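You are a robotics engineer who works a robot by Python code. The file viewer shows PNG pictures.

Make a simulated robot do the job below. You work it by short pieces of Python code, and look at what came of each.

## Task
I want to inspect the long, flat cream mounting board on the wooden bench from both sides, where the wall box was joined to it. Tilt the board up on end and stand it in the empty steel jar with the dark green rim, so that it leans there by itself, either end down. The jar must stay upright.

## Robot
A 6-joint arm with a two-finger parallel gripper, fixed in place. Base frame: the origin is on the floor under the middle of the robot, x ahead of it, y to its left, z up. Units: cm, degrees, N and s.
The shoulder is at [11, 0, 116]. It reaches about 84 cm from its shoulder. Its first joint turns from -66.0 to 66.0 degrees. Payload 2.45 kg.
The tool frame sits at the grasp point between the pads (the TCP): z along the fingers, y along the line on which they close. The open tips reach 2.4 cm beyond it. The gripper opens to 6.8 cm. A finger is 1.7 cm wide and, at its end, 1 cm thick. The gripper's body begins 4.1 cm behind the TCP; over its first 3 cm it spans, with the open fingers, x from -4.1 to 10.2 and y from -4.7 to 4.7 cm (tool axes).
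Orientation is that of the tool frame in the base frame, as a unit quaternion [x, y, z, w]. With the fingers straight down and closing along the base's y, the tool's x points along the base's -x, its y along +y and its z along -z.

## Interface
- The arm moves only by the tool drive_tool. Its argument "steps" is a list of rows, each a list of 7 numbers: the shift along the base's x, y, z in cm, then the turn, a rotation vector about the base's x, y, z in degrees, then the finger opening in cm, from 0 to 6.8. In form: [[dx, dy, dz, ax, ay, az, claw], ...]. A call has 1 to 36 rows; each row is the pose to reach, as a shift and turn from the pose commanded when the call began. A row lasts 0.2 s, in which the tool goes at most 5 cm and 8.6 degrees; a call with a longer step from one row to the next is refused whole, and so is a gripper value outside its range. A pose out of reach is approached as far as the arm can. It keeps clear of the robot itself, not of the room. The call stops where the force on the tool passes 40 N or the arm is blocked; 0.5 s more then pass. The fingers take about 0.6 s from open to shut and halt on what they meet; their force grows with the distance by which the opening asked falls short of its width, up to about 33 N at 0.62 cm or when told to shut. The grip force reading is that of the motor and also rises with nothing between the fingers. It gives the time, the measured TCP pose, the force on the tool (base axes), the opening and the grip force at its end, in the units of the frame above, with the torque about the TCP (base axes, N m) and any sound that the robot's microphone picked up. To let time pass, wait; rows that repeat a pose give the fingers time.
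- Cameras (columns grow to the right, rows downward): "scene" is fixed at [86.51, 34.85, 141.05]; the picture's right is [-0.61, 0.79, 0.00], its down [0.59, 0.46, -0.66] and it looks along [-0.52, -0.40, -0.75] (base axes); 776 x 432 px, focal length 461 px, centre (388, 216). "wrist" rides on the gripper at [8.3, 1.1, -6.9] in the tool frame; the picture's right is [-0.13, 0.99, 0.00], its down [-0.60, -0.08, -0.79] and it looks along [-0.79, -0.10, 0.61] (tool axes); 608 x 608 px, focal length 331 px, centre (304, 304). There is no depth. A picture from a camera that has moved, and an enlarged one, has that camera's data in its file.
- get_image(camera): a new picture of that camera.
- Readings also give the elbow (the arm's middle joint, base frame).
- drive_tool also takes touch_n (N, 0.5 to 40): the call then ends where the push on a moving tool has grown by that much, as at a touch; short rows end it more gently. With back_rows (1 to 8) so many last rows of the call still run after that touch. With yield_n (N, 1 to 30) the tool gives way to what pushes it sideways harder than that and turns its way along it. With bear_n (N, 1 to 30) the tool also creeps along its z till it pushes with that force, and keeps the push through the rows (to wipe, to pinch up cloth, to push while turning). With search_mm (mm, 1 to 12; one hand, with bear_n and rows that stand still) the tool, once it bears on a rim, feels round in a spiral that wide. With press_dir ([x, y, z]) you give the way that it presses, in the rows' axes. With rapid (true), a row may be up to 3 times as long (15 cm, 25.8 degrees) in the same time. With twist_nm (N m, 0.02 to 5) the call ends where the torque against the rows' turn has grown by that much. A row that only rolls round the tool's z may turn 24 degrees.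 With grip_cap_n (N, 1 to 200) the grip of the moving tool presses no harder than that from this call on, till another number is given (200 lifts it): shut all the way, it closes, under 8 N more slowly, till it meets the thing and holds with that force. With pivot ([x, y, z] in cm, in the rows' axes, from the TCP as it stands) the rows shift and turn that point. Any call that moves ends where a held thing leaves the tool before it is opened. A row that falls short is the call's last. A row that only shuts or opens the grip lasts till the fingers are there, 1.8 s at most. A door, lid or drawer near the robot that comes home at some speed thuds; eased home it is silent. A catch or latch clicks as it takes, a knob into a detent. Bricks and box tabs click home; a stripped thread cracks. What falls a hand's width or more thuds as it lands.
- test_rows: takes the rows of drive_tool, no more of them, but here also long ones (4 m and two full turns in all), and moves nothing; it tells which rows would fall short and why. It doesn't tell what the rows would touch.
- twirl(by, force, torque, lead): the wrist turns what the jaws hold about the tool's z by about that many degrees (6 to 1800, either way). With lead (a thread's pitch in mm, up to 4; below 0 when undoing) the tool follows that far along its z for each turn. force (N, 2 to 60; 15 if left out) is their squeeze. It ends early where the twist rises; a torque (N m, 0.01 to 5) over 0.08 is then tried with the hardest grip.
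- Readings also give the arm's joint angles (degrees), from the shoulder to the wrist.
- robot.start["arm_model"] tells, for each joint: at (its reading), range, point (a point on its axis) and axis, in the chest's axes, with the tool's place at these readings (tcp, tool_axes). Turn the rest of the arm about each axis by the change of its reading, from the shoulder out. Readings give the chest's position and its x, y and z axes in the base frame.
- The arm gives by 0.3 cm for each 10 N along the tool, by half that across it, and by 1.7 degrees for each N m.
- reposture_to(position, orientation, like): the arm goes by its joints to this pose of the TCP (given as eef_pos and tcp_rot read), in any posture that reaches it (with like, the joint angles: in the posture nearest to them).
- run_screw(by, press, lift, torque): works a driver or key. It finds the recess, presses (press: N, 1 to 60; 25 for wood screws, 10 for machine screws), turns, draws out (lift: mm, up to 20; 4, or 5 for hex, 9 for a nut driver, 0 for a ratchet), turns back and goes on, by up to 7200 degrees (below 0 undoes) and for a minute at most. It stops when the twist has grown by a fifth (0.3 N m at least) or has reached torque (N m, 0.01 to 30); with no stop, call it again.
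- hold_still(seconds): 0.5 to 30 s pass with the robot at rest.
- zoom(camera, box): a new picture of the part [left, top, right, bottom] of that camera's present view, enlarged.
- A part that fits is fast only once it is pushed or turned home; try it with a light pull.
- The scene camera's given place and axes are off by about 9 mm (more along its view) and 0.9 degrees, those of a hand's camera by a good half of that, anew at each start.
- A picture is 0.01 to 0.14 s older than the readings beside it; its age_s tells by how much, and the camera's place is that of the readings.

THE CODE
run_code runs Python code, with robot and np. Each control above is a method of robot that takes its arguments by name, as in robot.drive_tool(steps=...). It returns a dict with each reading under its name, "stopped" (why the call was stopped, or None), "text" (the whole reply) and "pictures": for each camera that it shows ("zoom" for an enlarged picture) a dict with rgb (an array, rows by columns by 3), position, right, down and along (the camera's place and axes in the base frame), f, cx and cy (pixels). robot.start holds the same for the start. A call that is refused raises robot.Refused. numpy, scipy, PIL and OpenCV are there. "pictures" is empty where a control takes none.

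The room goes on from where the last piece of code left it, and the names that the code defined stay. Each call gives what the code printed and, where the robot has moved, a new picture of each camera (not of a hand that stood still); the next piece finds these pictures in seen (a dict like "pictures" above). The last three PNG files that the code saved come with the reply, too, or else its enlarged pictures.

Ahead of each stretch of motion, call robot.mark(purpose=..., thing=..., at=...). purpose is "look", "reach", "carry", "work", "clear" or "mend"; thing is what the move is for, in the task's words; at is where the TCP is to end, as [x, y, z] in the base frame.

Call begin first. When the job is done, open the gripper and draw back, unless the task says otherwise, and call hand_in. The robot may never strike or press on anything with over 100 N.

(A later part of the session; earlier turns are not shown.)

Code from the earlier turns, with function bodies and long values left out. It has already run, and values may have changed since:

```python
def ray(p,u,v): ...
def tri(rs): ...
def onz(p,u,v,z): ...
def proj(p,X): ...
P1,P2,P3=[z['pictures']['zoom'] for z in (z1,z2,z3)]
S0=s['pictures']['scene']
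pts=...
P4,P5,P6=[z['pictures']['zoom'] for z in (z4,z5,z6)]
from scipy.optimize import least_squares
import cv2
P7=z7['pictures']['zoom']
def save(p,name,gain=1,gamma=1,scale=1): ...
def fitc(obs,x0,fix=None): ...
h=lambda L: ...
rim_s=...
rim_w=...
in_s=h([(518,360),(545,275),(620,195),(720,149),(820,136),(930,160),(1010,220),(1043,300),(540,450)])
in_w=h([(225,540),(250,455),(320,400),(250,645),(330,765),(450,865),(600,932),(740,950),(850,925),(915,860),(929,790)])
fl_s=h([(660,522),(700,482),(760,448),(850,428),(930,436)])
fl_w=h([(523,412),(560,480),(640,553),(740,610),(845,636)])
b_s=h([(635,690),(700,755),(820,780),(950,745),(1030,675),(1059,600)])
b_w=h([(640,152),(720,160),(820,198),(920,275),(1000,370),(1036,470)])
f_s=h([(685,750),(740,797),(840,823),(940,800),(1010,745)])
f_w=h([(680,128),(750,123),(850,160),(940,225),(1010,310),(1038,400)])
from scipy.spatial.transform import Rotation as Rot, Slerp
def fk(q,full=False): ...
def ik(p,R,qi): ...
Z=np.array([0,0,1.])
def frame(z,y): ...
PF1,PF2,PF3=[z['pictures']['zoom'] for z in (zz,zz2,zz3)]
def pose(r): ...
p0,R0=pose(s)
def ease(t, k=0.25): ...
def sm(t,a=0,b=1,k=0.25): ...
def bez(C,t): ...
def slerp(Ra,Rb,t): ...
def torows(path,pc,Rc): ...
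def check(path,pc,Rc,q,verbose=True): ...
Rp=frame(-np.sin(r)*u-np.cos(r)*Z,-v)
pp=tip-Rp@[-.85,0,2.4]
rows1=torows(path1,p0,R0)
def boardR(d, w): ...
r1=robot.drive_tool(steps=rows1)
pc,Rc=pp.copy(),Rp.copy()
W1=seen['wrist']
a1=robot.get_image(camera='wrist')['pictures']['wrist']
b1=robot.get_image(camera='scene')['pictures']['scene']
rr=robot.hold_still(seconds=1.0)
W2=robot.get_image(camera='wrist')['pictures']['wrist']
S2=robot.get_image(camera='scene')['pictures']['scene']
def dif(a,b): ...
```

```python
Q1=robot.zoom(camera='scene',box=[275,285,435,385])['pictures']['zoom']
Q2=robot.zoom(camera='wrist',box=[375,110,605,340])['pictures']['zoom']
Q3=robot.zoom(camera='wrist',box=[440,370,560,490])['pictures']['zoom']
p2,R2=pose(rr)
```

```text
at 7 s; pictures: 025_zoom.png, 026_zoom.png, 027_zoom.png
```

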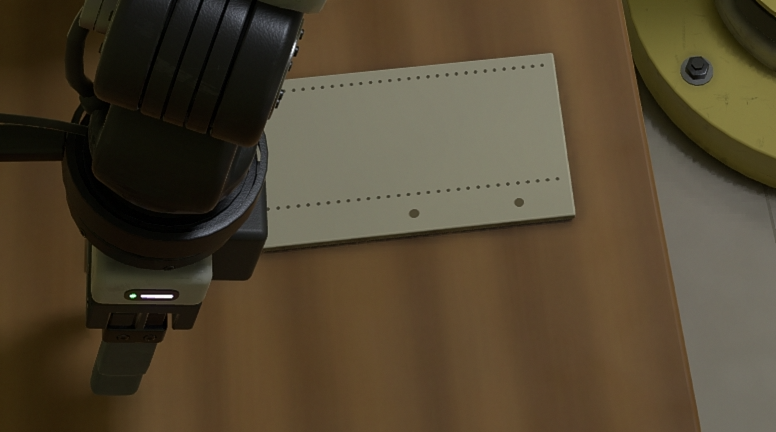

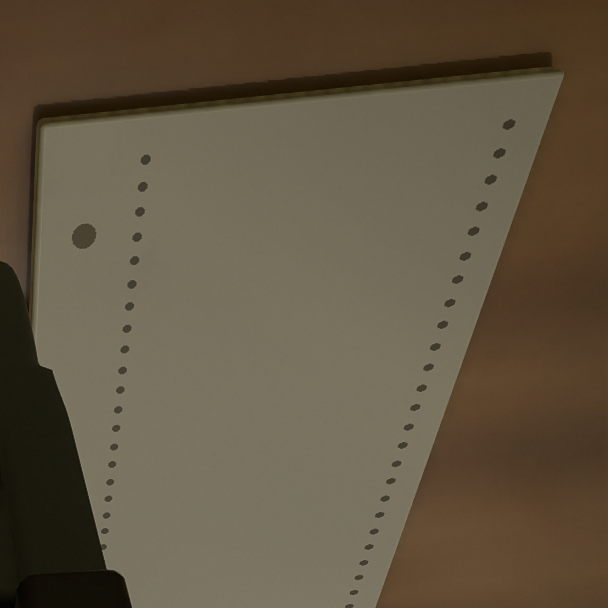

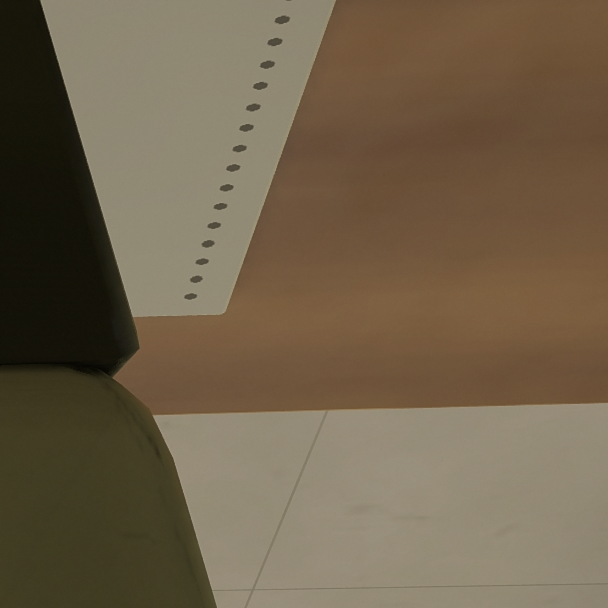

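```python
def corr(p,c):
    # c: rot(deg) and shift(cm) in camera axes
    M=np.stack([p['right'],p['down'],p['along']],1)
    M2=M@Rot.from_rotvec(np.radians(c[:3])).as_matrix()
    q=dict(p);q['right'],q['down'],q['along']=M2.T;q['position']=p['position']+M@c[3:];return q
isS=lambda p:abs(p['position'][2]-141.05)<1e-3
def blob(p,uv,rad):
    g=p['rgb'].astype(float).mean(2);x,y=uv
    for _ in range(3):
        xi,yi=int(round(x)),int(round(y));w=g[yi-rad:yi+rad+1,xi-rad:xi+rad+1]
        m=np.clip((np.percentile(w,80)+w.min())/2-w,0,None);yy,xx=np.mgrid[-rad:rad+1,-rad:rad+1]
        x,y=xi+(m*xx).sum()/m.sum(),yi+(m*yy).sum()/m.sum()
    return (x+.5,y+.5)
BO=[] # (boardpose, name, pic, uv)
def addb(k,p,d,rs=4,rb=9):
    for n,uv in d.items():
        if n[0] in 'ef': uv=blob(p,uv,rs)
        elif n[0]=='d': uv=blob(p,uv,rb)
        BO.append((k,n,p,uv))
addb(0,P1,{**{k:a for k,(a,b) in pts.items()},'e1':(147,163),'e2':(603.5,109),'f1':(150,295.5),'f2':(627,236)})
addb(0,P3,{**{k:b for k,(a,b) in pts.items()},'e1':(86.5,443.5),'e2':(337,100),'f1':(189.5,504),'f2':(450.5,193.5)},3)
addb(1,Q1,{'e2':(542.5,65.5),'f2':(558,179),'d2':(414,213.5),'d3':(519,202.5),'B':(553,53.5),'C':(575.5,215)})
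addb(1,Q2,{'e1':(509,124.5),'f1':(145.7,159.6),'d1':(84,236),'A':(564,72),'D':(39,123)},10,20)
addb(1,Q3,{'e2':(190.5,296.5),'B':(226,314)},9)
names=['A','B','C','D','d1','d2','d3','e1','e2','f1','f2']
EO=[(P1,(576,0)),(P1,(655,431)),(Q1,(623,0)),(Q1,(700,431)),(P2,(721,70)),(Q3,(155,414)),(Q3,(606,403)),(W2,(2,464.5)),(PF2,(521,321))]
CO={'rim':[(P7,rim_s),(P4,rim_w)],'bore':[(P7,in_s),(P4,in_w)],'floor':[(P7,fl_s),(P4,fl_w)],'bb':[(P7,b_s),(P4,b_w)],'foot':[(P7,f_s),(P4,f_w)]}
PO=[[(P7,(a[0]/2,a[1]/2)),(P4,(b[0]/2,b[1]/2))] for a,b in (((823,88),(183,474)),((500,408),(620,990)))]+[[(S0,(218,334)),(PF1,(236,190))]]
def bmodel(x):
    L,Wd=x[0],x[1]
    m={'A':(0,-Wd/2),'B':(L,-Wd/2),'C':(L,Wd/2),'D':(0,Wd/2)}
    for i,n in enumerate(names[4:]): m[n]=(x[2+2*i],x[3+2*i])
    return m
def bpt(bp,z,ab):
    a=np.radians(bp[2]);uu=np.array([np.cos(a),np.sin(a),0]);vv=np.cross(uu,Z)
    return np.array([bp[0],bp[1],z])+uu*ab[0]+vv*ab[1]
ZT=[None]
def unpack(x):
    return dict(cs=x[:6],cw=x[6:12],bm=x[12:28],z=x[28],edge=x[29:31],jar=x[31:33],circ=x[33:43].reshape(5,2),bp=x[43:].reshape(-1,3))
def resid(x):
    d=unpack(x);cache={}
    def C(p):
        if id(p) not in cache: cache[id(p)]=corr(p,d['cs'] if isS(p) else d['cw'])
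        return cache[id(p)]
    r=[*(d['cs']/[.52,.52,.52,.5,.5,.8]),*(d['cw']/[.3,.3,.3,.3,.3,.45])]
    m=bmodel(d['bm'])
    for k,n,p,uv in BO:
        r+=list((onz(C(p),*uv,d['z'])-bpt(d['bp'][k],d['z'],m[n]))[:2]/(.08 if n in 'ABCD' else .04))
    a=np.radians(d['edge'][0])
    for p,uv in EO:
        q=onz(C(p),*uv,d['z']-.55);r.append((q[0]*np.cos(a)+q[1]*np.sin(a)-d['edge'][1])/.15)
    for i,(n,obs) in enumerate(CO.items()):
        for p,L in obs:
            for uv in L:
                q=onz(C(p),*uv,d['circ'][i,0]);r.append((np.linalg.norm(q[:2]-d['jar'])-d['circ'][i,1])/(.07 if i<2 else .15))
    for L in PO: r+=[e/.08 for e in tri([ray(C(p),*uv) for p,uv in L])[1]]
    if ZT[0]: r.append((d['z']-ZT[0])/.15)
    return np.array(r)
x0=np.r_[np.zeros(12),20.5,7.9,1.9,3.1,13.7,3.1,18.2,3.1,.6,-3.5,20,-3.5,.6,2.2,20,2.2,62.5,134.7,-25.8,52.6,-10.7,73.8,5.6,72.7,4.8,65,4,64.6,4.3,62,4,68.1,3.5,134.7,66,-6,134.7]
o=least_squares(resid,x0,loss='soft_l1');xs=o.x;D=unpack(xs)
for k,a in D.items(): print(k,a)
print(o.fun.round(1))
sd=np.sqrt(np.diag(np.linalg.inv(o.jac.T@o.jac)));print(unpack(sd))
```

```text
cs [-0.17  0.16  0.26 -0.13  0.95  1.44]
cw [ 0.14  0.21 -0.09  0.09  0.19 -0.26]
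bm [20.33  7.9   1.85  3.12 13.59  3.13 18.04  3.13  0.68 -3.37 19.8  -3.37
  0.67  2.22 19.79  2.22]
z 61.97891429928822
edge [134.69 -25.81]
jar [ 53.02 -10.47]
circ [[73.28  5.61]
 [72.19  4.77]
 [64.1   4.09]
 [64.14  4.31]
 [61.7   3.69]]
bp [[ 68.44   3.84 134.74]
 [ 65.68  -5.03 133.98]]
[-0.3  0.3  0.5 -0.3  1.9  1.8  0.5  0.7 -0.3  0.3  0.6 -0.6  0.1  0.1
  0.5  0.   0.4  0.1  0.5 -0.  -0.1  0.1 -0.1  0.  -0.2  0.   0.1  0.1
 -0.1 -0.1 -0.1  0.1 -0.1  0.1 -0.8 -0.1 -1.1  0.1 -0.9 -0.5 -1.2  0.4
  0.2 -0.1  0.3 -0.1  0.3  0.   0.1 -0.2  0.1 -0.   0.3 -0.1  0.3  0.1
  0.1 -0.1 -0.1 -0.1 -0.1  0.  -0.1 -0.   0.1  0.4  0.   0.3 -0.1  0.1
 -0.2  0.  -0.1  0.   0.3 -0.   0.7 -0.4 -0.1  0.2  0.4 -0.6 -0.2 -0.3
  0.4 -0.2 -0.1  0.   0.3  0.2  0.  -0.1  0.1  1.   0.3 -0.4  0.6 -0.4
 -0.2  0.2 -0.3 -0.2  0.  -0.4 -1.5  0.1  0.1  0.1  0.6  0.7  0.  -0.2
 -0.   0.   0.7  0.2 -0.1 -0.5 -0.  -0.2 -0.4 -0.2 -0.5 -0.2 -0.2 -0.
 -0.3 -0.4 -0.5  0.5  0.   0.2  0.2 -0.2  0.4  0.9  0.3 -0.4  0.2  0.3
  0.1  0.1  0.  -0.1 -0.1  0.1 -0.2  0.5  0.  -0.2 -0.2 -0.1  0.3  0.1
  0.1  0.2 -0.1 -0.1 -0.1  0.  -0.4  0.  -0.   0.  -0.4  0.1  0.5  0.5
 -0.2  0.1 -0.4 -0.4  0.1  0.   0.2  0.2  0.4  0.4  0.5  0.5]
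{'cs': array([0.23, 0.24, 0.24, 0.33, 0.47, 0.33]), 'cw': array([0.14, 0.19, 0.22, 0.12, 0.31, 0.33]), 'bm': array([0.07, 0.05, 0.04, 0.04, 0.05, 0.04, 0.06, 0.04, 0.05, 0.04, 0.06,
       0.04, 0.04, 0.04, 0.06, 0.04]), 'z': np.float64(0.44934520158432784), 'edge': array([0.29, 0.28]), 'jar': array([0.14, 0.09]), 'circ': array([[0.44, 0.02],
       [0.44, 0.03],
       [0.69, 0.38],
       [0.51, 0.13],
       [0.54, 0.15]]), 'bp': array([[0.1 , 0.08, 0.3 ],
       [0.13, 0.08, 0.31]])}
at 7 s; pictures: none, as the robot has not moved
```

```python
Cw=lambda p:corr(p,D['cs'] if isS(p) else D['cw'])
m=bmodel(D['bm'])
for n in 'AD':
    print(n,[proj(Cw(Q2),bpt(D['bp'][1],D['z']-t,m[n])) for t in (0,.2,.4,.6)])
a=np.radians(134.3);u=np.array([np.cos(a),np.sin(a),0]);v=np.cross(u,Z)
far=bpt(D['bp'][1],D['z'],(0,0))
r=np.radians(15);Rp2=frame(-np.sin(r)*u-np.cos(r)*Z,-v)
tip=far-1.3*u+0.3*v;tip[2]=62.8
pp2=tip-Rp2@[-.85,0,2.4]
def go(path,**kw):
    global pc,Rc,last
    last=robot.drive_tool(steps=torows(path,pc,Rc),**kw);print(last['text'])
    if last['stopped']: pc,Rc=pose(last)
    else: pc,Rc=path[-1][0].copy(),path[-1][1].copy()
    print('cmd',pc,'err',pose(last)[0]-pc,np.degrees(Rot.from_matrix(pose(last)[1]@Rc.T).as_rotvec()))
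    return last
N=9
path=[(bez([pc,pp2+[0,0,4.5],pp2],float(ease(t))),slerp(Rc,Rp2,float(ease(t))),4.0) for t in np.arange(1,N+1)/N]
check(path,pc,Rc,rr['joint angles'])
robot.mark(purpose='reach',thing='cream mounting board',at=[float(x) for x in pp2-[0,0,1.2]])
r2=go(path)
```

```text
A [array([564.91,  73.14]), array([556.42,  70.89]), array([548.13,  68.69]), array([540.03,  66.54])]
D [array([ 40.17, 126.94]), array([ 38.07, 124.19]), array([ 36.02, 121.51]), array([ 34.01, 118.89])]
0 [69.48  1.51 67.97] [  -5.   96.    0.   44.  -26.   31. -108.] 0.0
3 [67.84 -3.28 68.36] [  -0.   92.    0.   53.  -27.   26. -110.] 0.0
6 [66.99 -5.75 66.41] [   3.   95.    0.   51.  -25.   25. -115.] 0.0
8 [66.94 -5.89 65.34] [   3.   97.    0.   48.  -24.   25. -116.] 0.0
max step 1.9543049692627206 0.30569525514524415
time_s: 8.7
eef_pos: [66.9, -5.82, 65.35]
tcp_rot: [0.913, -0.386, 0.119, 0.049]
wrist_force: [0.0, 1.0, -0.1]
moment: [0.01, -0.03, 0.02]
grip_width: 4.01
grasp_force: 0.1
joint angles: [2.8, 97.5, 0.0, 48.0, -23.8, 25.3, -116.3]
elbow: [41.91, -1.55, 109.2]
joints allow a turn about the tool's z of: [290.0, -50.0]
chest position: [10.98, -0.08, 116.04]
chest axes: [[1.0, 0.0, 0.0], [0.0, 1.0, 0.0], [0.0, 0.0, 1.0]]
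cmd [66.94 -5.89 65.34] err [-0.04  0.07  0.01] [ 0.24  0.05 -0.12]
at 9 s; pictures: scene, wrist
```

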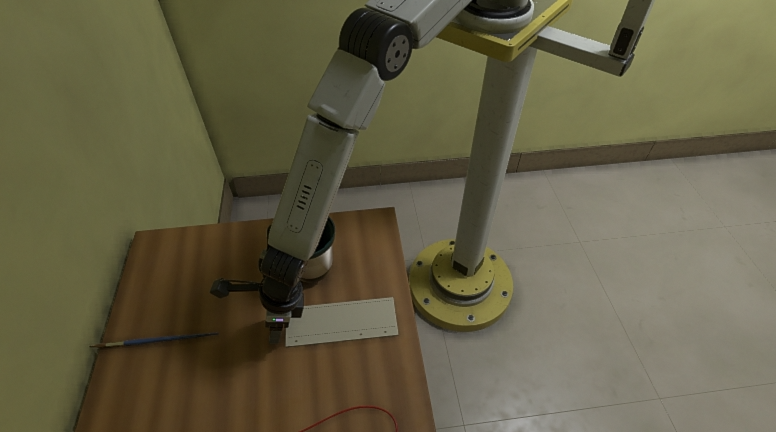

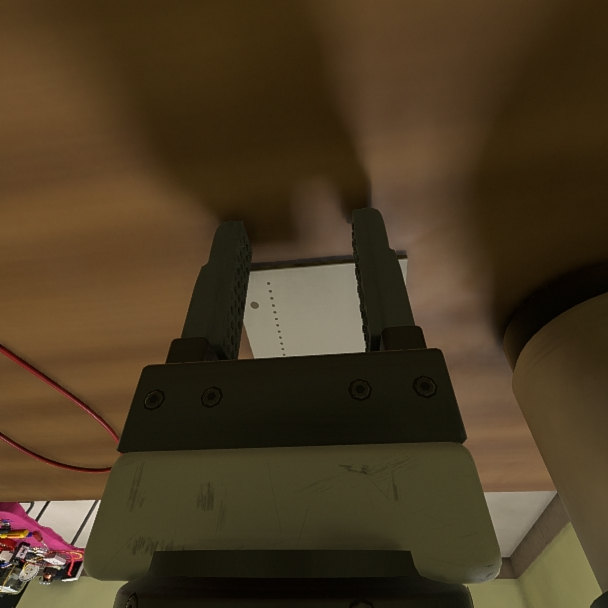

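```python
W3=seen['wrist']
Q4=robot.zoom(camera='wrist',box=[200,170,430,400])['pictures']['zoom']
Q5=robot.zoom(camera='scene',box=[250,270,420,365])['pictures']['zoom']
for n in ('A','D','d1','f1'): print(n,proj(Cw(Q4),bpt(D['bp'][1],D['z'],m[n])),proj(Cw(Q5),bpt(D['bp'][1],D['z'],m[n])))
save(Q4,'a.png',1.1,.6,2);save(Q5,'b.png',1.1,.7,2)
```

```text
A [552.48 241.03] [169.29 171.86]
D [ 76.41 279.97] [163.18 348.2 ]
d1 [146.22 362.21] [211.06 323.82]
f1 [183.39 304.68] [181.53 306.  ]
at 9 s; pictures: a.png, b.png
```

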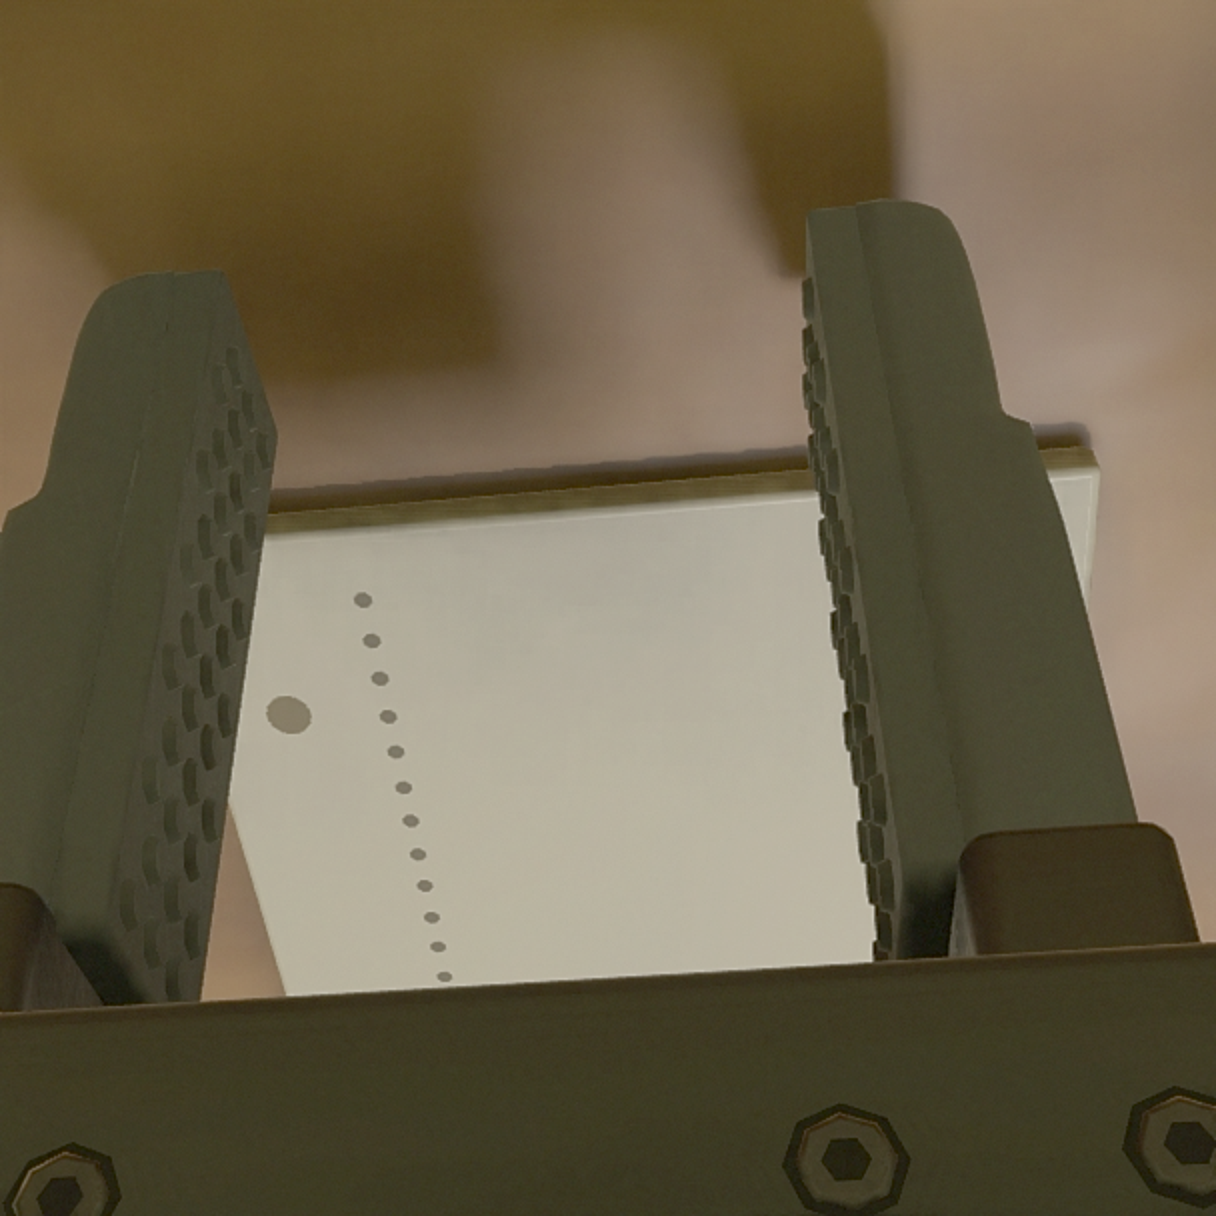

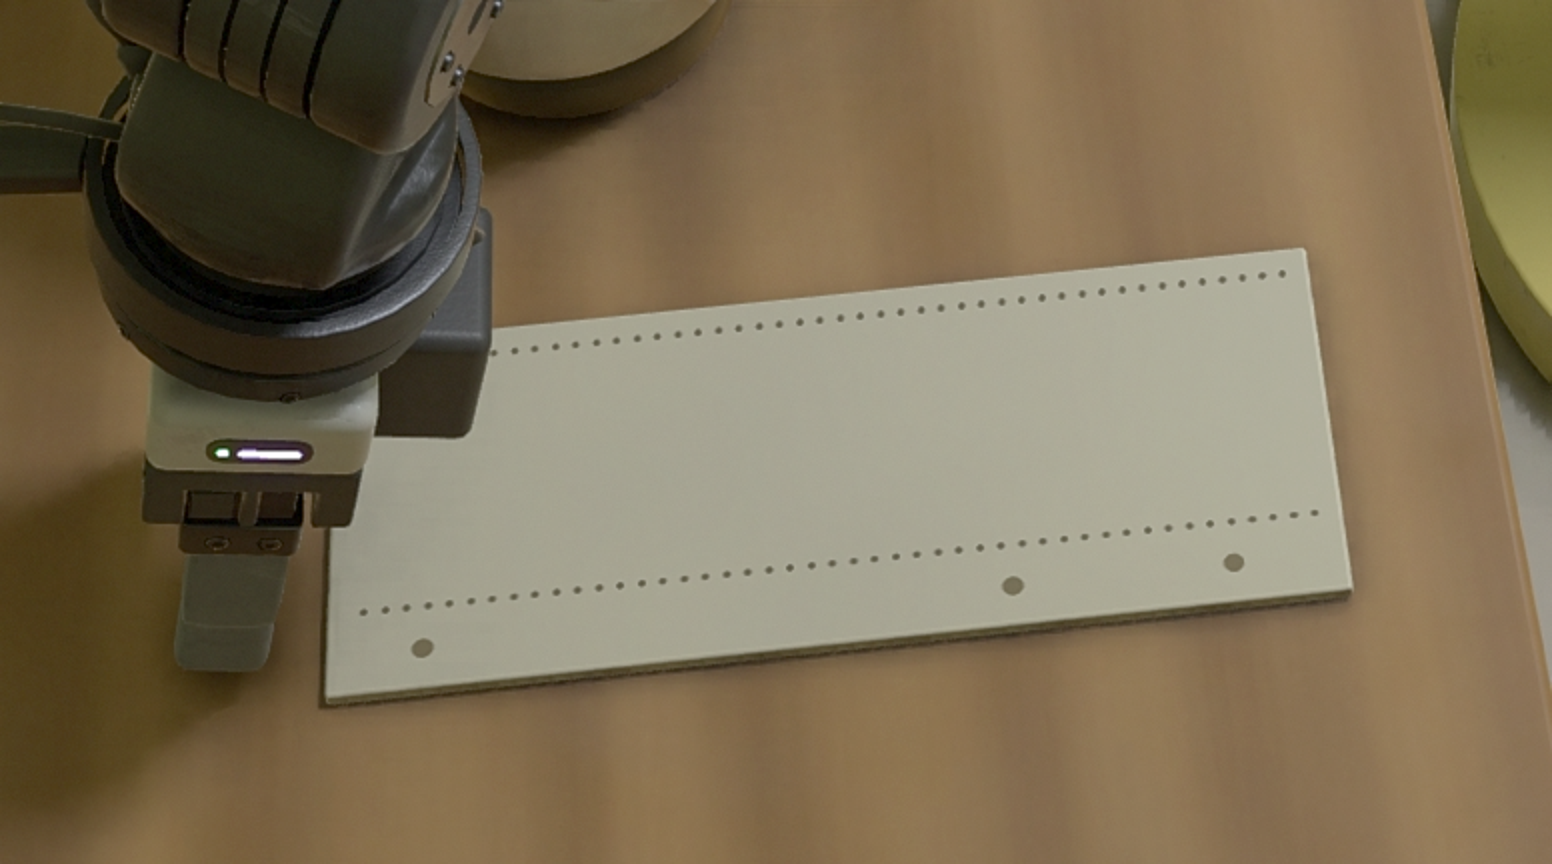

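```python
addb(1,Q4,{'f1':(181.5,300),'d1':(144.5,357.5),'A':(549.5,235)},7,18)
addb(1,Q5,{'f1':(181.5,306),'d1':(211,324),'D':(163,348)})
EO+=[(W3,(2,499.5)),(W3,(550,490.5))]
o=least_squares(resid,xs,loss='soft_l1');xs=o.x;D=unpack(xs);m=bmodel(D['bm'])
for k,a in D.items(): print(k,a)
print([proj(Cw(Q4),bpt(D['bp'][1],D['z']-t,m['A']))*2 for t in (0,.2,.4,.6)])
zs=np.r_[0.3,0.6,np.arange(0.75,2.01,0.125)]
path=[(pc-[0,0,d],Rc,4.0) for d in zs]+[(pc-[0,0,zs[-1]-0.15],Rc,4.0)]
r3=go(path,touch_n=2.5,back_rows=1)
```

```text
cs [-0.14 -0.05  0.02  0.    0.98  1.38]
cw [ 0.11  0.29 -0.47  0.07  0.06 -0.26]
bm [20.39  7.91  1.87  3.13 13.63  3.14 18.1   3.14  0.68 -3.38 19.86 -3.37
  0.68  2.23 19.85  2.23]
z 61.82219117991484
edge [135.07 -26.21]
jar [ 53.14 -10.62]
circ [[73.19  5.63]
 [72.1   4.78]
 [64.04  4.08]
 [64.04  4.32]
 [61.61  3.69]]
bp [[ 68.51   3.77 135.08]
 [ 65.79  -5.12 134.34]]
[array([1102.67,  473.01]), array([1097.45,  460.67]), array([1092.34,  448.61]), array([1087.35,  436.81])]
time_s: 10.9
eef_pos: [66.96, -5.75, 64.66]
tcp_rot: [0.914, -0.386, 0.12, 0.048]
wrist_force: [-0.4, 0.1, -0.8]
moment: [-0.01, 0.0, 0.03]
grip_width: 4.01
grasp_force: 0.0
joint angles: [2.9, 98.8, 0.0, 46.5, -23.7, 25.4, -116.5]
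elbow: [41.81, -1.65, 108.28]
joints allow a turn about the tool's z of: [290.0, -50.0]
a touch in row 6; it went on from row 14
chest position: [10.98, -0.08, 116.04]
chest axes: [[1.0, 0.0, 0.0], [0.0, 1.0, 0.0], [0.0, 0.0, 1.0]]
cmd [66.94 -5.89 63.49] err [0.02 0.14 1.17] [ 0.31 -0.09 -0.05]
at 11 s; pictures: scene, wrist
```

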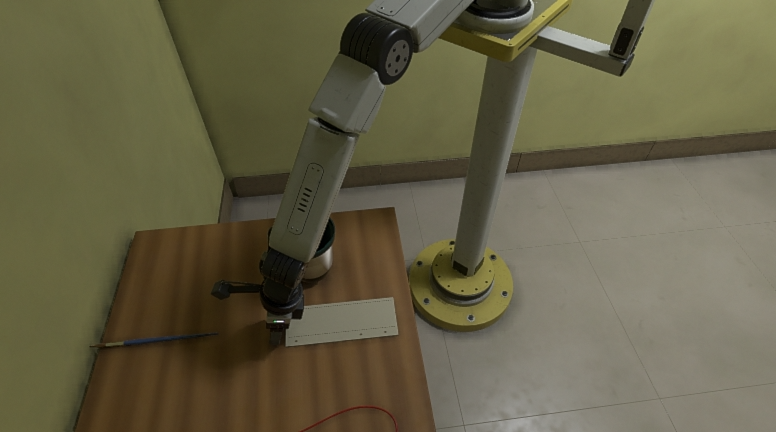

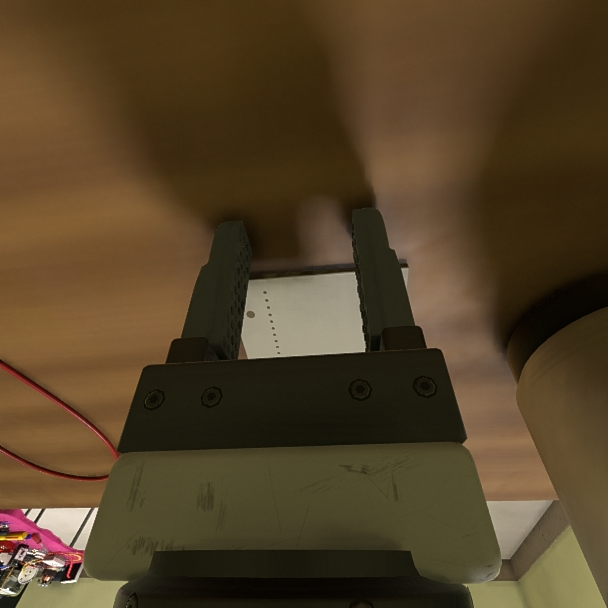

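```python
pc=pose(r3)[0]-[0,.08,0];p3,R3=pose(r3)
Q6=robot.zoom(camera='wrist',box=[200,170,430,400])['pictures']['zoom']
Q7=robot.zoom(camera='scene',box=[250,315,320,360])['pictures']['zoom']
def toolray(P,pR,uv,dy):
    o,d=ray(Cw(P),*uv);return pR[1].T@(o-pR[0])+[0,dy,0],pR[1].T@d
for nm,Pa,a,b,dy in (('L+',PF1,(356,112),(111,135.5),1.395),('L-',PF1,(399,212),(138.5,218.5),1.395),('R+',PF2,(182,83),(403.5,106),-1.395)):
    x,e=tri([toolray(Pa,(p0,R0),a,dy),toolray(Q6,(p3,R3),b,0)]);print(nm,x,e,p3+R3@x)
save(Q6,'a.png',1.1,.5,2);save(Q7,'b.png',1.1,.5,2)
```

```text
L+ [-0.34 -2.63  4.48] [0.041119200126754935, 0.04111920012675519] [69.43 -4.48 60.25]
L- [-2.1  -2.6   4.36] [0.0259181170878728, 0.025918117087874844] [68.2  -3.27 59.92]
R+ [2.04 1.83 1.37] [0.05013657686598605, 0.050136576865985834] [67.27 -8.69 63.85]
at 11 s; pictures: a.png, b.png
```

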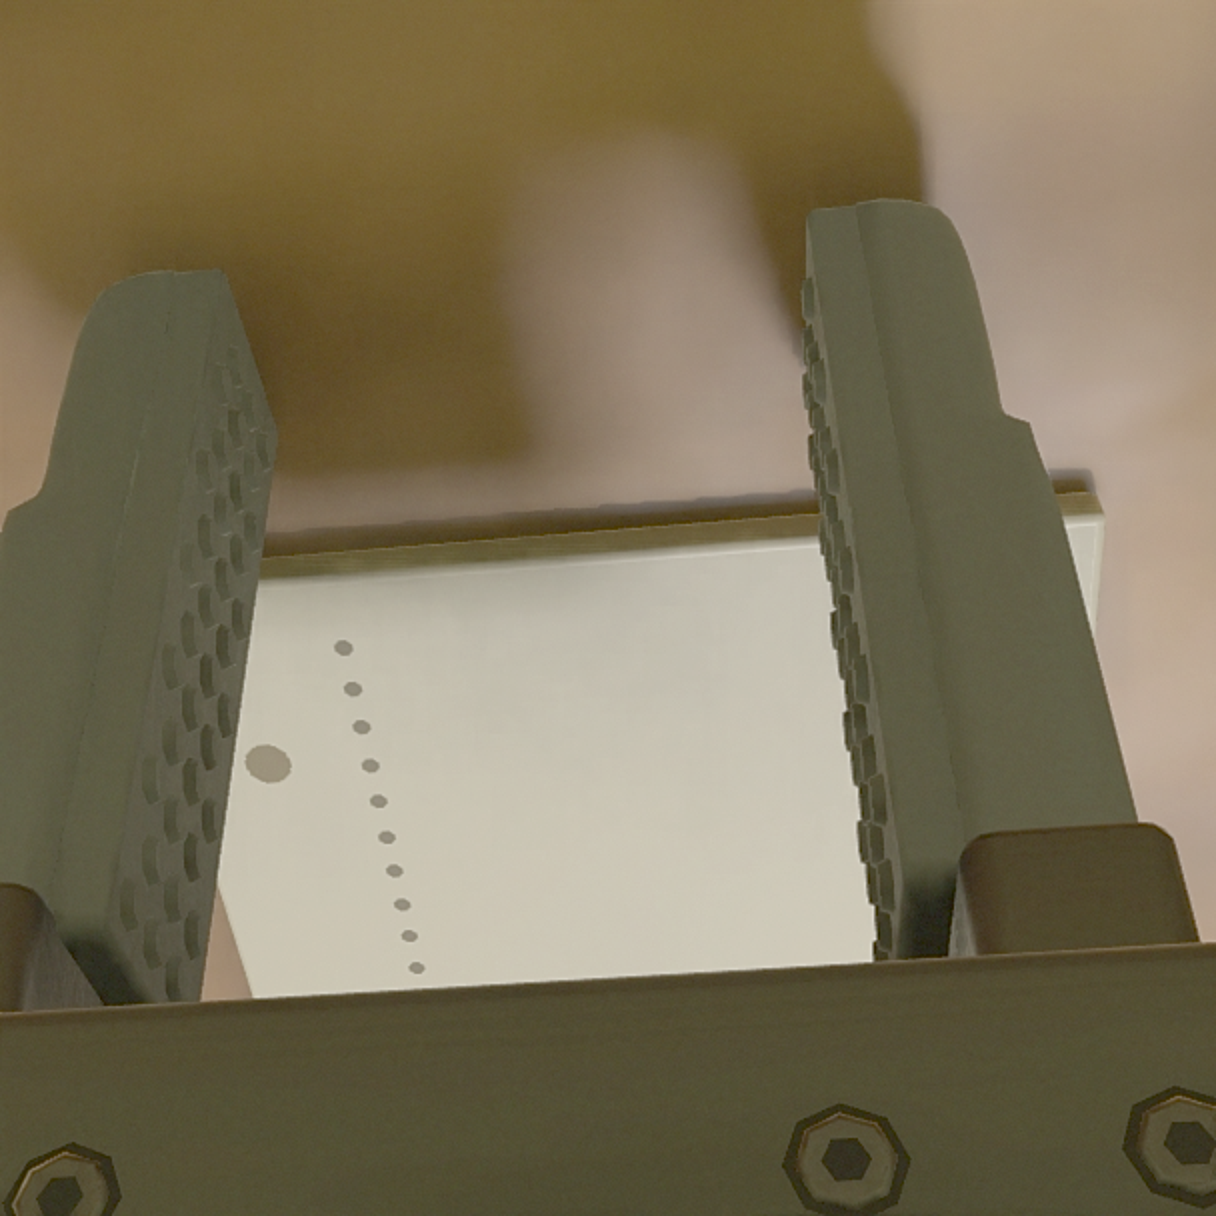

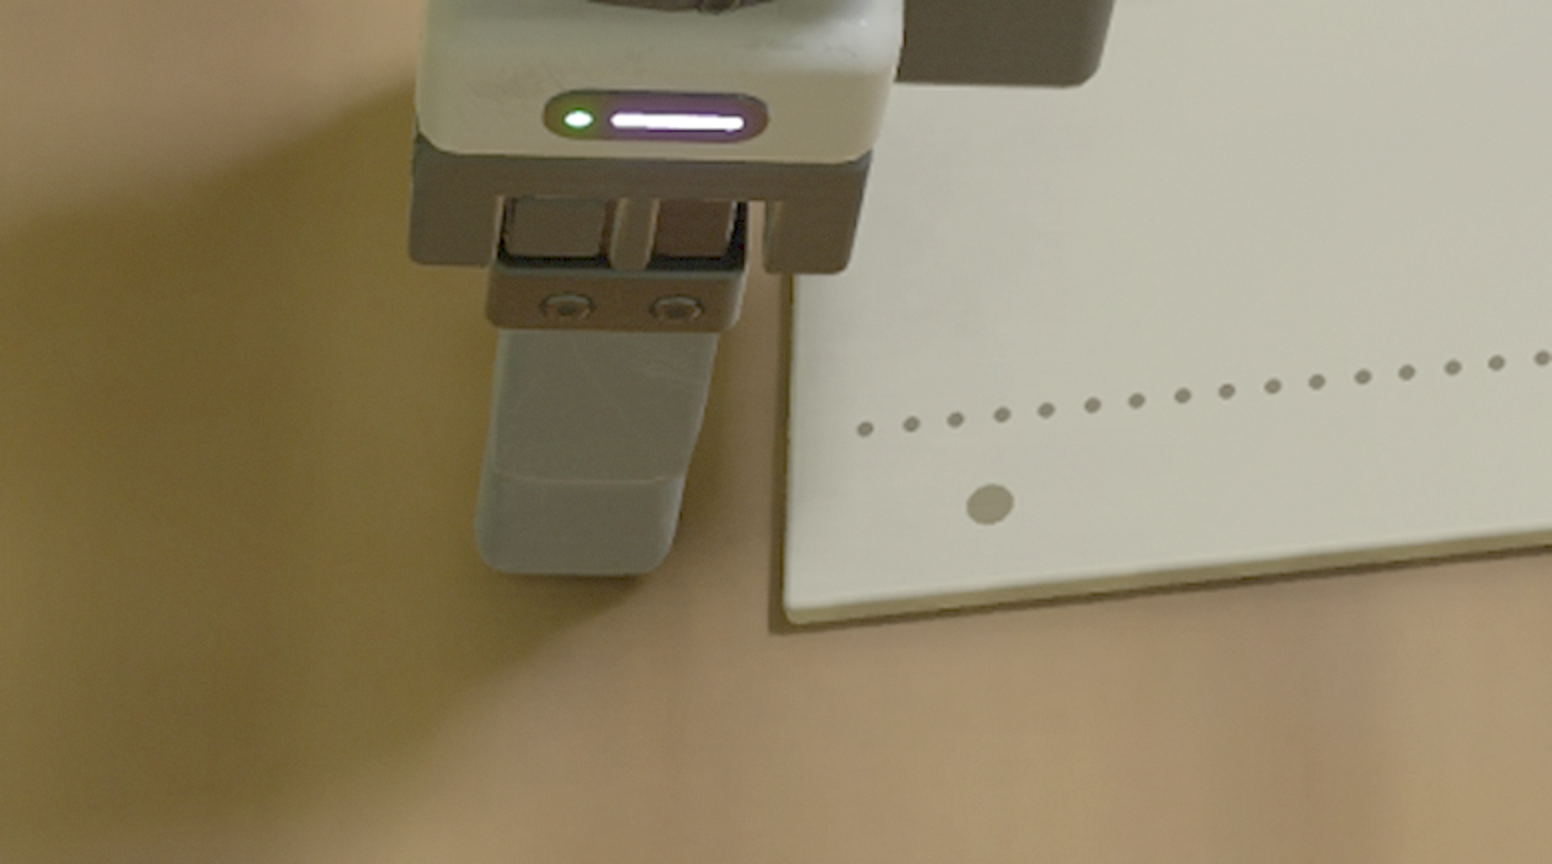

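```python
def go(path,**kw):
    global pc,Rc,last
    last=robot.drive_tool(steps=torows(path,pc,Rc),**kw);print(last['text'])
    if last['stopped'] or 'a touch' in last['text']: pc,Rc=pose(last)
    else: pc,Rc=path[-1][0].copy(),path[-1][1].copy()
    print('stopped',last['stopped'],'cmd',pc,'err',pose(last)[0]-pc,np.degrees(Rot.from_matrix(pose(last)[1]@Rc.T).as_rotvec()))
    return last
pe=pc+10.0*u-[0,0,.03]
N=22
path=[(pc+(pe-pc)*float(ease(t,.08)),Rc,4.0) for t in np.arange(1,N+1)/N]
check(path,pc,Rc,r3['joint angles'],False)
robot.mark(purpose='work',thing='cream mounting board',at=[float(x) for x in pe])
r4=go(path,touch_n=12)
Q8=robot.zoom(camera='scene',box=[300,270,470,365])['pictures']['zoom']
Q9=robot.zoom(camera='wrist',box=[200,170,430,400])['pictures']['zoom']
```

```text
max step 0.494073369560223 0
time_s: 15.6
eef_pos: [59.97, 1.27, 64.53]
tcp_rot: [0.914, -0.384, 0.121, 0.049]
wrist_force: [0.5, 1.1, -0.2]
moment: [-0.02, 0.01, 0.0]
grip_width: 4.01
grasp_force: 0.0
joint angles: [-5.6, 90.2, 0.0, 70.0, -49.1, 15.3, -81.6]
elbow: [42.47, 2.98, 113.22]
joints allow a turn about the tool's z of: [250.0, -90.0]
chest position: [10.98, -0.08, 116.04]
chest axes: [[1.0, 0.0, 0.0], [0.0, 1.0, 0.0], [0.0, 0.0, 1.0]]
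stopped None cmd [59.98  1.33 64.63] err [-0.01 -0.06 -0.1 ] [ 0.13 -0.14  0.15]
at 16 s; pictures: scene, wrist, 037_zoom.png, 038_zoom.png
```

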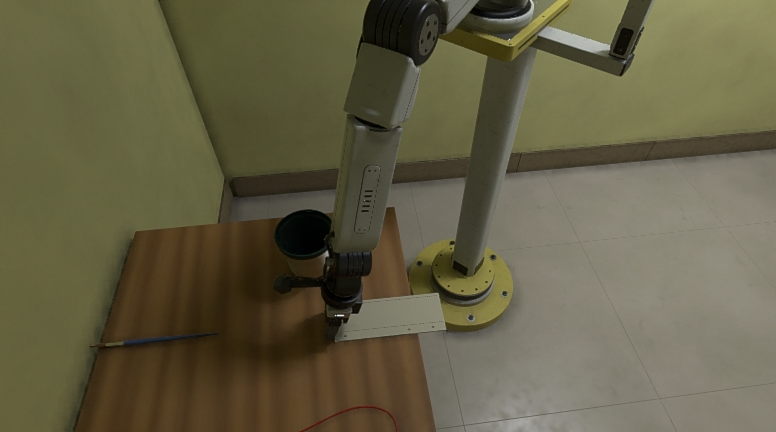

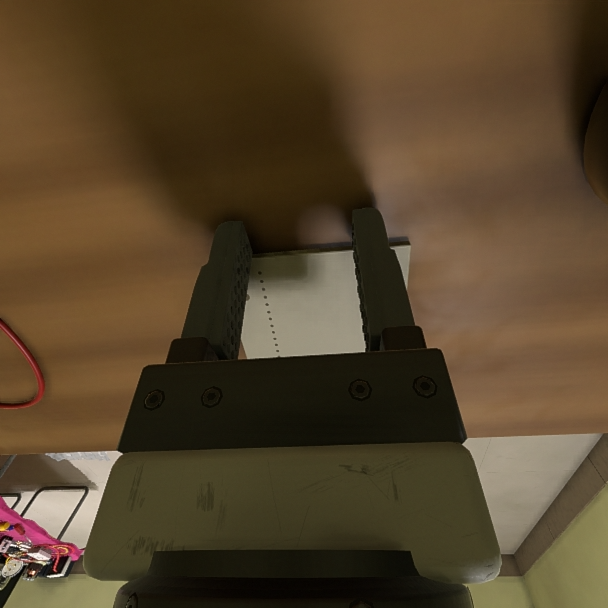

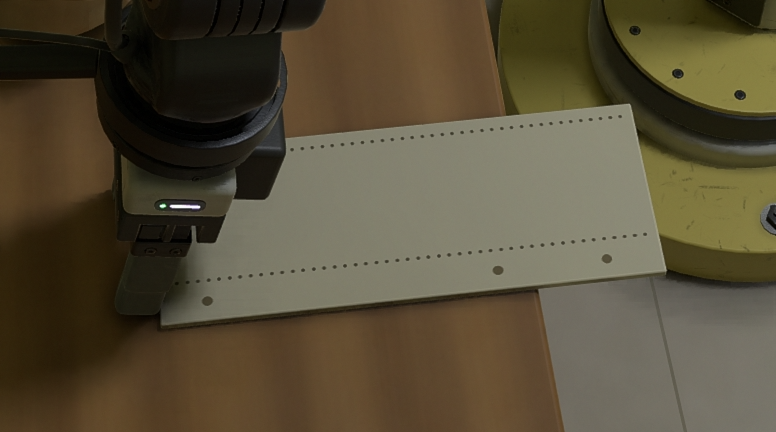

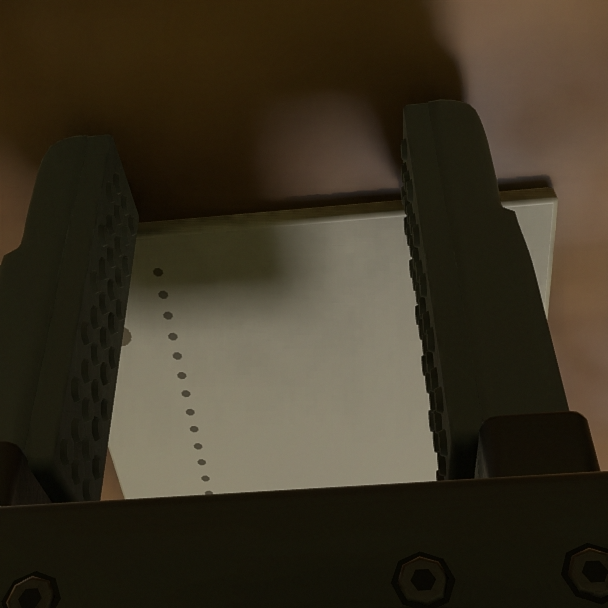

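```python
addb(2,Q8,{'d1':(207.5,301),'d2':(498,270.5),'d3':(607,258.5),'f2':(644.5,234),'e2':(619.5,116.5),'B':(629.5,104),'C':(666,272),'D':(161,325)})
addb(2,Q9,{'f1':(158,272),'A':(557.5,200)},7)
ZT[0]=62.35
o=least_squares(resid,np.r_[xs,59.7,1.2,134.3],loss='soft_l1');xs=o.x;D=unpack(xs);m=bmodel(D['bm'])
for k,a in D.items(): print(k,a)
a=np.radians(D['bp'][2,2]);u=np.array([np.cos(a),np.sin(a),0]);v=np.cross(u,Z)
def eda(x):
    a=np.radians(D['edge'][0]);return np.array(x)[...,0]*np.cos(a)+np.array(x)[...,1]*np.sin(a)-D['edge'][1]
near=bpt(D['bp'][2],D['z']-.25,(D['bm'][0],0));print('near',near,eda(near))
def box(x,y,z,n=4): return np.array(np.meshgrid(np.linspace(*x,n),np.linspace(*y,n),np.linspace(*z,n))).reshape(3,-1).T
def hand(g): return np.r_[box((-.9,.9),(g/2,g/2+1.3),(-4,2.4)),box((-.9,.9),(-g/2-1.3,-g/2),(-4,2.4)),box((-4.5,4.5),(-4.7,4.7),(-20,-4.1),6),box((4,11),(-1.5,3.5),(-11,-4.1))]
def clear(path):
    out=[]
    for p,R,g in path:
        H=hand(g)@R.T+p
        dt=np.hypot(np.clip(eda(H),0,None),np.clip(H[:,2]-61.85,0,None)).min()
        dj=np.hypot(np.clip(np.linalg.norm(H[:,:2]-D['jar'],axis=1)-5.65,0,None),np.clip(H[:,2]-73.7,0,None)).min()
        L=(H-(near-10.2*u))@np.stack([u,v,Z],1);db=np.linalg.norm(np.clip(np.abs(L)-[10.2,3.95,.25],0,None),axis=1).min()
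        out.append([dt,dj,db])
    return np.array(out)
r=np.radians(15);Rg=frame(-np.cos(r)*u+np.sin(r)*v,Z)
pg=near-1.3*u;print(ik(pg,Rg,[-48,126,0,40,-113,85,-103]))
pb=pg-6*Rg[:,2]
N=22
path=[(bez([pc,pc+[0,0,9]-1*u,pb+[0,0,11],pb+[0,0,3]+1*u,pb],float(ease(t))),slerp(Rc,Rg,float(sm(t,0.12,.97,.2))),4.0) for t in np.arange(1,N+1)/N]
q=check(path,pc,Rc,r4['joint angles']);print(clear(path).T)
print(robot.test_rows(steps=torows(path+[(pg,Rg,4)],pc,Rc))['text'])
```

```text
cs [-0.11 -0.02  0.13  0.06  0.72  1.07]
cw [ 0.12  0.19 -0.41  0.17  0.39 -0.58]
bm [20.38  7.9   1.87  3.12 13.63  3.13 18.1   3.13  0.69 -3.39 19.85 -3.38
  0.68  2.23 19.85  2.23]
z 62.27819348659657
edge [134.97 -26.06]
jar [ 53.04 -10.58]
circ [[73.65  5.63]
 [72.56  4.78]
 [64.5   4.09]
 [64.5   4.31]
 [62.08  3.69]]
bp [[ 68.43   3.79 134.96]
 [ 65.69  -5.11 134.19]
 [ 59.57   1.29 134.38]]
near [45.32 15.86 62.03] 5.260250987225877
(array([-50.22, 124.33,   0.  ,  49.16, -99.09,  88.97, -96.42]), np.float64(5.577213417267442e-14))
0 [59.99  1.31 64.83] [ -6.  90.   0.  70. -49.  16. -82.] 0.0
3 [59.38  1.83 67.36] [ -7.  85.   0.  76. -56.  16. -75.] 0.0
6 [55.04  5.64 70.28] [-18.  80.   0.  88. -79.  28. -54.] 0.0
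9 [48.87 11.1  70.45] [-35.  84.   0.  90. -79.  46. -53.] 0.0
12 [43.85 15.56 68.39] [-50.  94.   0.  82. -74.  63. -63.] 0.0
15 [41.29 17.83 65.19] [-59. 108.   0.  67. -75.  77. -77.] 0.0
18 [40.95 18.1  62.69] [-61. 121.   0.  54. -84.  88. -92.] 0.0
21 [41.06 17.99 62.03] [-61. 124.   0.  50. -88.  90. -96.] 0.0
max step 2.7938783329608974 8.024340657935008
[[ 0.43  0.99  1.87  2.89  3.91  4.75  5.22  5.36  5.21  4.82  4.53  5.06
   5.79  6.59  7.24  7.66  7.84  7.72  7.52  7.35  7.25  7.22]
 [ 2.94  2.93  2.93  3.1   3.63  5.11  6.64  8.24 10.17 12.28 14.41 16.43
  18.25 19.67 20.77 21.59 22.15 22.51 22.73 22.85 22.88 22.87]
 [ 0.01  0.57  1.44  2.46  3.48  4.32  4.79  4.93  4.79  4.39  3.78  3.
   2.1   1.78  2.09  2.41  2.56  2.57  2.57  2.57  2.59  2.62]]
every row is in reach
at 16 s; pictures: scene, wrist
```

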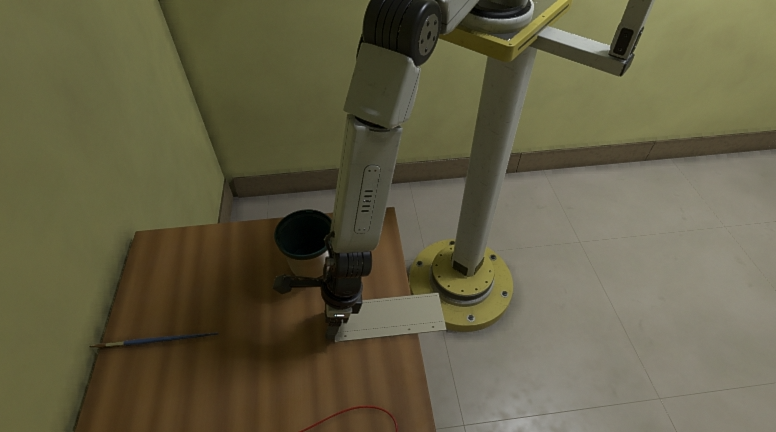

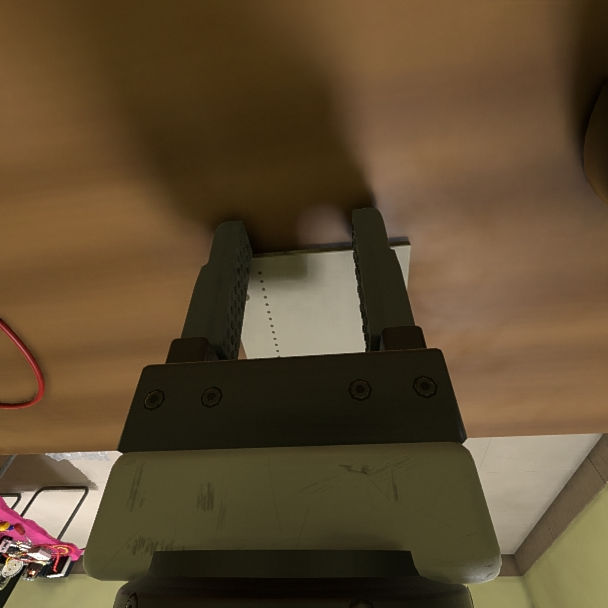

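```python
path=[(bez([pc,pc+[0,0,8]-1*u,pb+[0,0,14],pb+[0,0,5]+1*u,pb],float(ease(t))),slerp(Rc,Rg,float(sm(t,0.12,.97,.2))),4.0) for t in np.arange(1,N+1)/N]
check(path,pc,Rc,r4['joint angles'],False);print(clear(path).T[2])
robot.mark(purpose='reach',thing='cream mounting board',at=[float(x) for x in pg])
r5=go(path)
Q10=robot.zoom(camera='scene',box=[320,260,520,370])['pictures']['zoom']
Q11=robot.zoom(camera='wrist',box=[150,60,450,360])['pictures']['zoom']
for n in 'ABCD': print(n,proj(Cw(Q11),bpt(D['bp'][2],D['z'],m[n])),proj(Cw(Q11),bpt(D['bp'][2],D['z']-.5,m[n])),proj(Cw(Q10),bpt(D['bp'][2],D['z'],m[n])))
```

```text
max step 2.8132154134442273 8.024340657935008
[0.01 0.49 1.31 2.32 3.4  4.42 5.13 5.55 5.69 5.56 5.16 4.53 3.68 3.01
 2.71 2.69 2.57 2.44 2.4  2.47 2.56 2.62]
time_s: 20.3
eef_pos: [41.11, 17.86, 62.05]
tcp_rot: [0.614, 0.351, 0.349, 0.615]
wrist_force: [-0.3, -0.5, 0.0]
moment: [0.01, -0.01, -0.03]
grip_width: 4.01
grasp_force: 0.1
joint angles: [-61.1, 123.8, 0.0, 50.7, -88.2, 90.2, -95.5]
elbow: [22.74, 21.77, 95.84]
joints allow a turn about the tool's z of: [260.0, -70.0]
chest position: [10.98, -0.08, 116.04]
chest axes: [[1.0, 0.0, 0.0], [0.0, 1.0, 0.0], [0.0, 0.0, 1.0]]
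stopped None cmd [41.06 17.99 62.03] err [ 0.05 -0.13  0.02] [-0.15  0.1  -0.05]
A [334.21 205.33] [323.97 206.51] [ 52.19 171.73]
B [326.97 428.82] [306.74 430.48] [458.29 130.08]
C [279.67  44.17] [251.44  48.13] [489.53 272.76]
D [315.57   5.47] [303.62   7.21] [ 58.75 319.63]
at 20 s; pictures: scene, wrist, 043_zoom.png, 044_zoom.png
```

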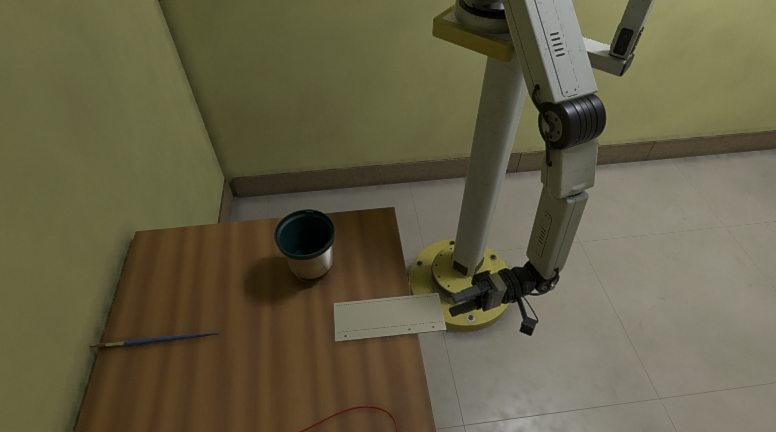

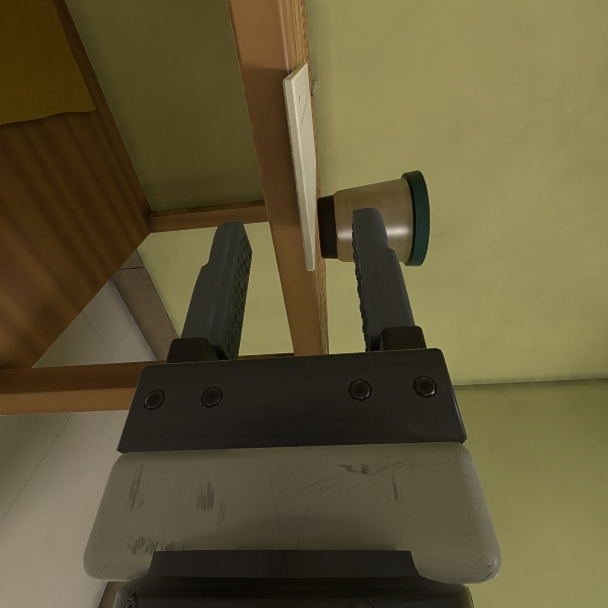

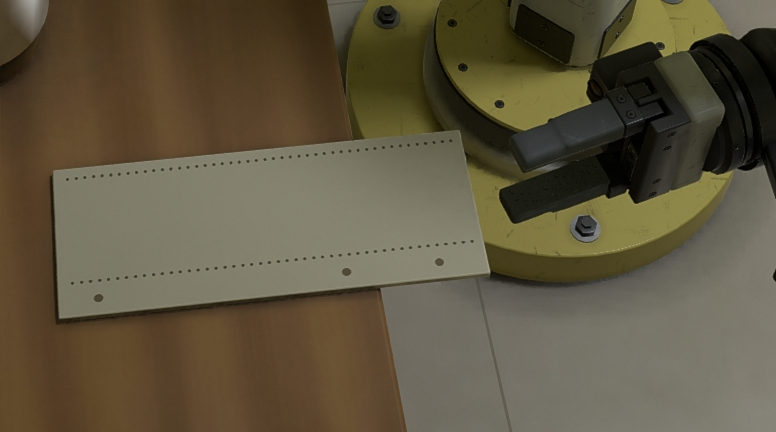

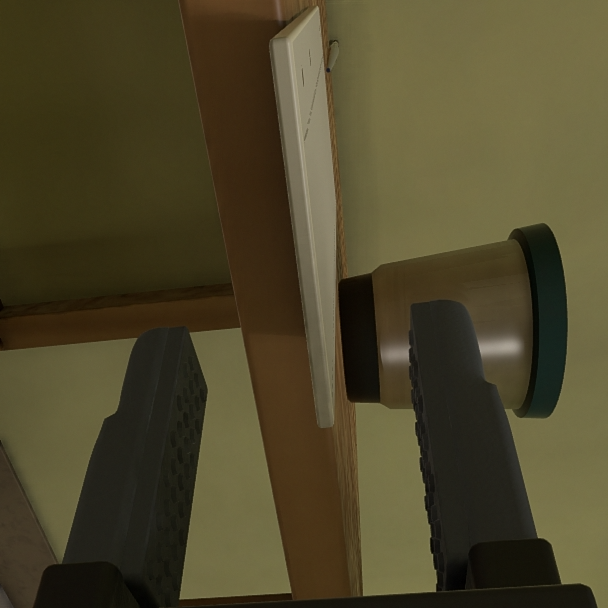

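```python
p5,R5=pose(r5);W5=seen['wrist']
def tipy(P,pR,uv,zt=2.4):
    o,d=toolray(P,pR,uv,0);return o+d*(zt-o[2])/d[2]
print('6.8',tipy(PF1,(p0,R0),(356,112)),tipy(PF2,(p0,R0),(182,83)))
print('4.0',tipy(Q11,(p5,R5),(184,326)),tipy(Q11,(p5,R5),(411,304)))
for n,L in (('C',((291,40),(270,42))),('B',((334,426),(318,428))),('D',((319,8),))):
    t=bpt(D['bp'][2],D['z'],m[n])
    for uv in L:
        o_,d_=ray(Cw(Q11),*uv);print(n,o_+d_*((t-o_)@d_),t)
Q12=robot.zoom(camera='wrist',box=[305,155,440,290])['pictures']['zoom']
save(Q12,'a.png',1.1,.6,2)
```

```text
6.8 [ 0.99 -3.17  2.4 ] [1.01 3.63 2.4 ]
4.0 [ 1.   -1.99  2.4 ] [0.97 2.2  2.4 ]
C [48.18 18.64 62.48] [48.14 18.62 62.28]
C [48.17 18.67 62.12] [48.14 18.62 62.28]
B [42.55 13.1  62.46] [42.49 13.1  62.28]
B [42.52 13.12 62.06] [42.49 13.1  62.28]
D [62.32  3.98 62.41] [62.39  4.06 62.28]
at 20 s; pictures: a.png
```

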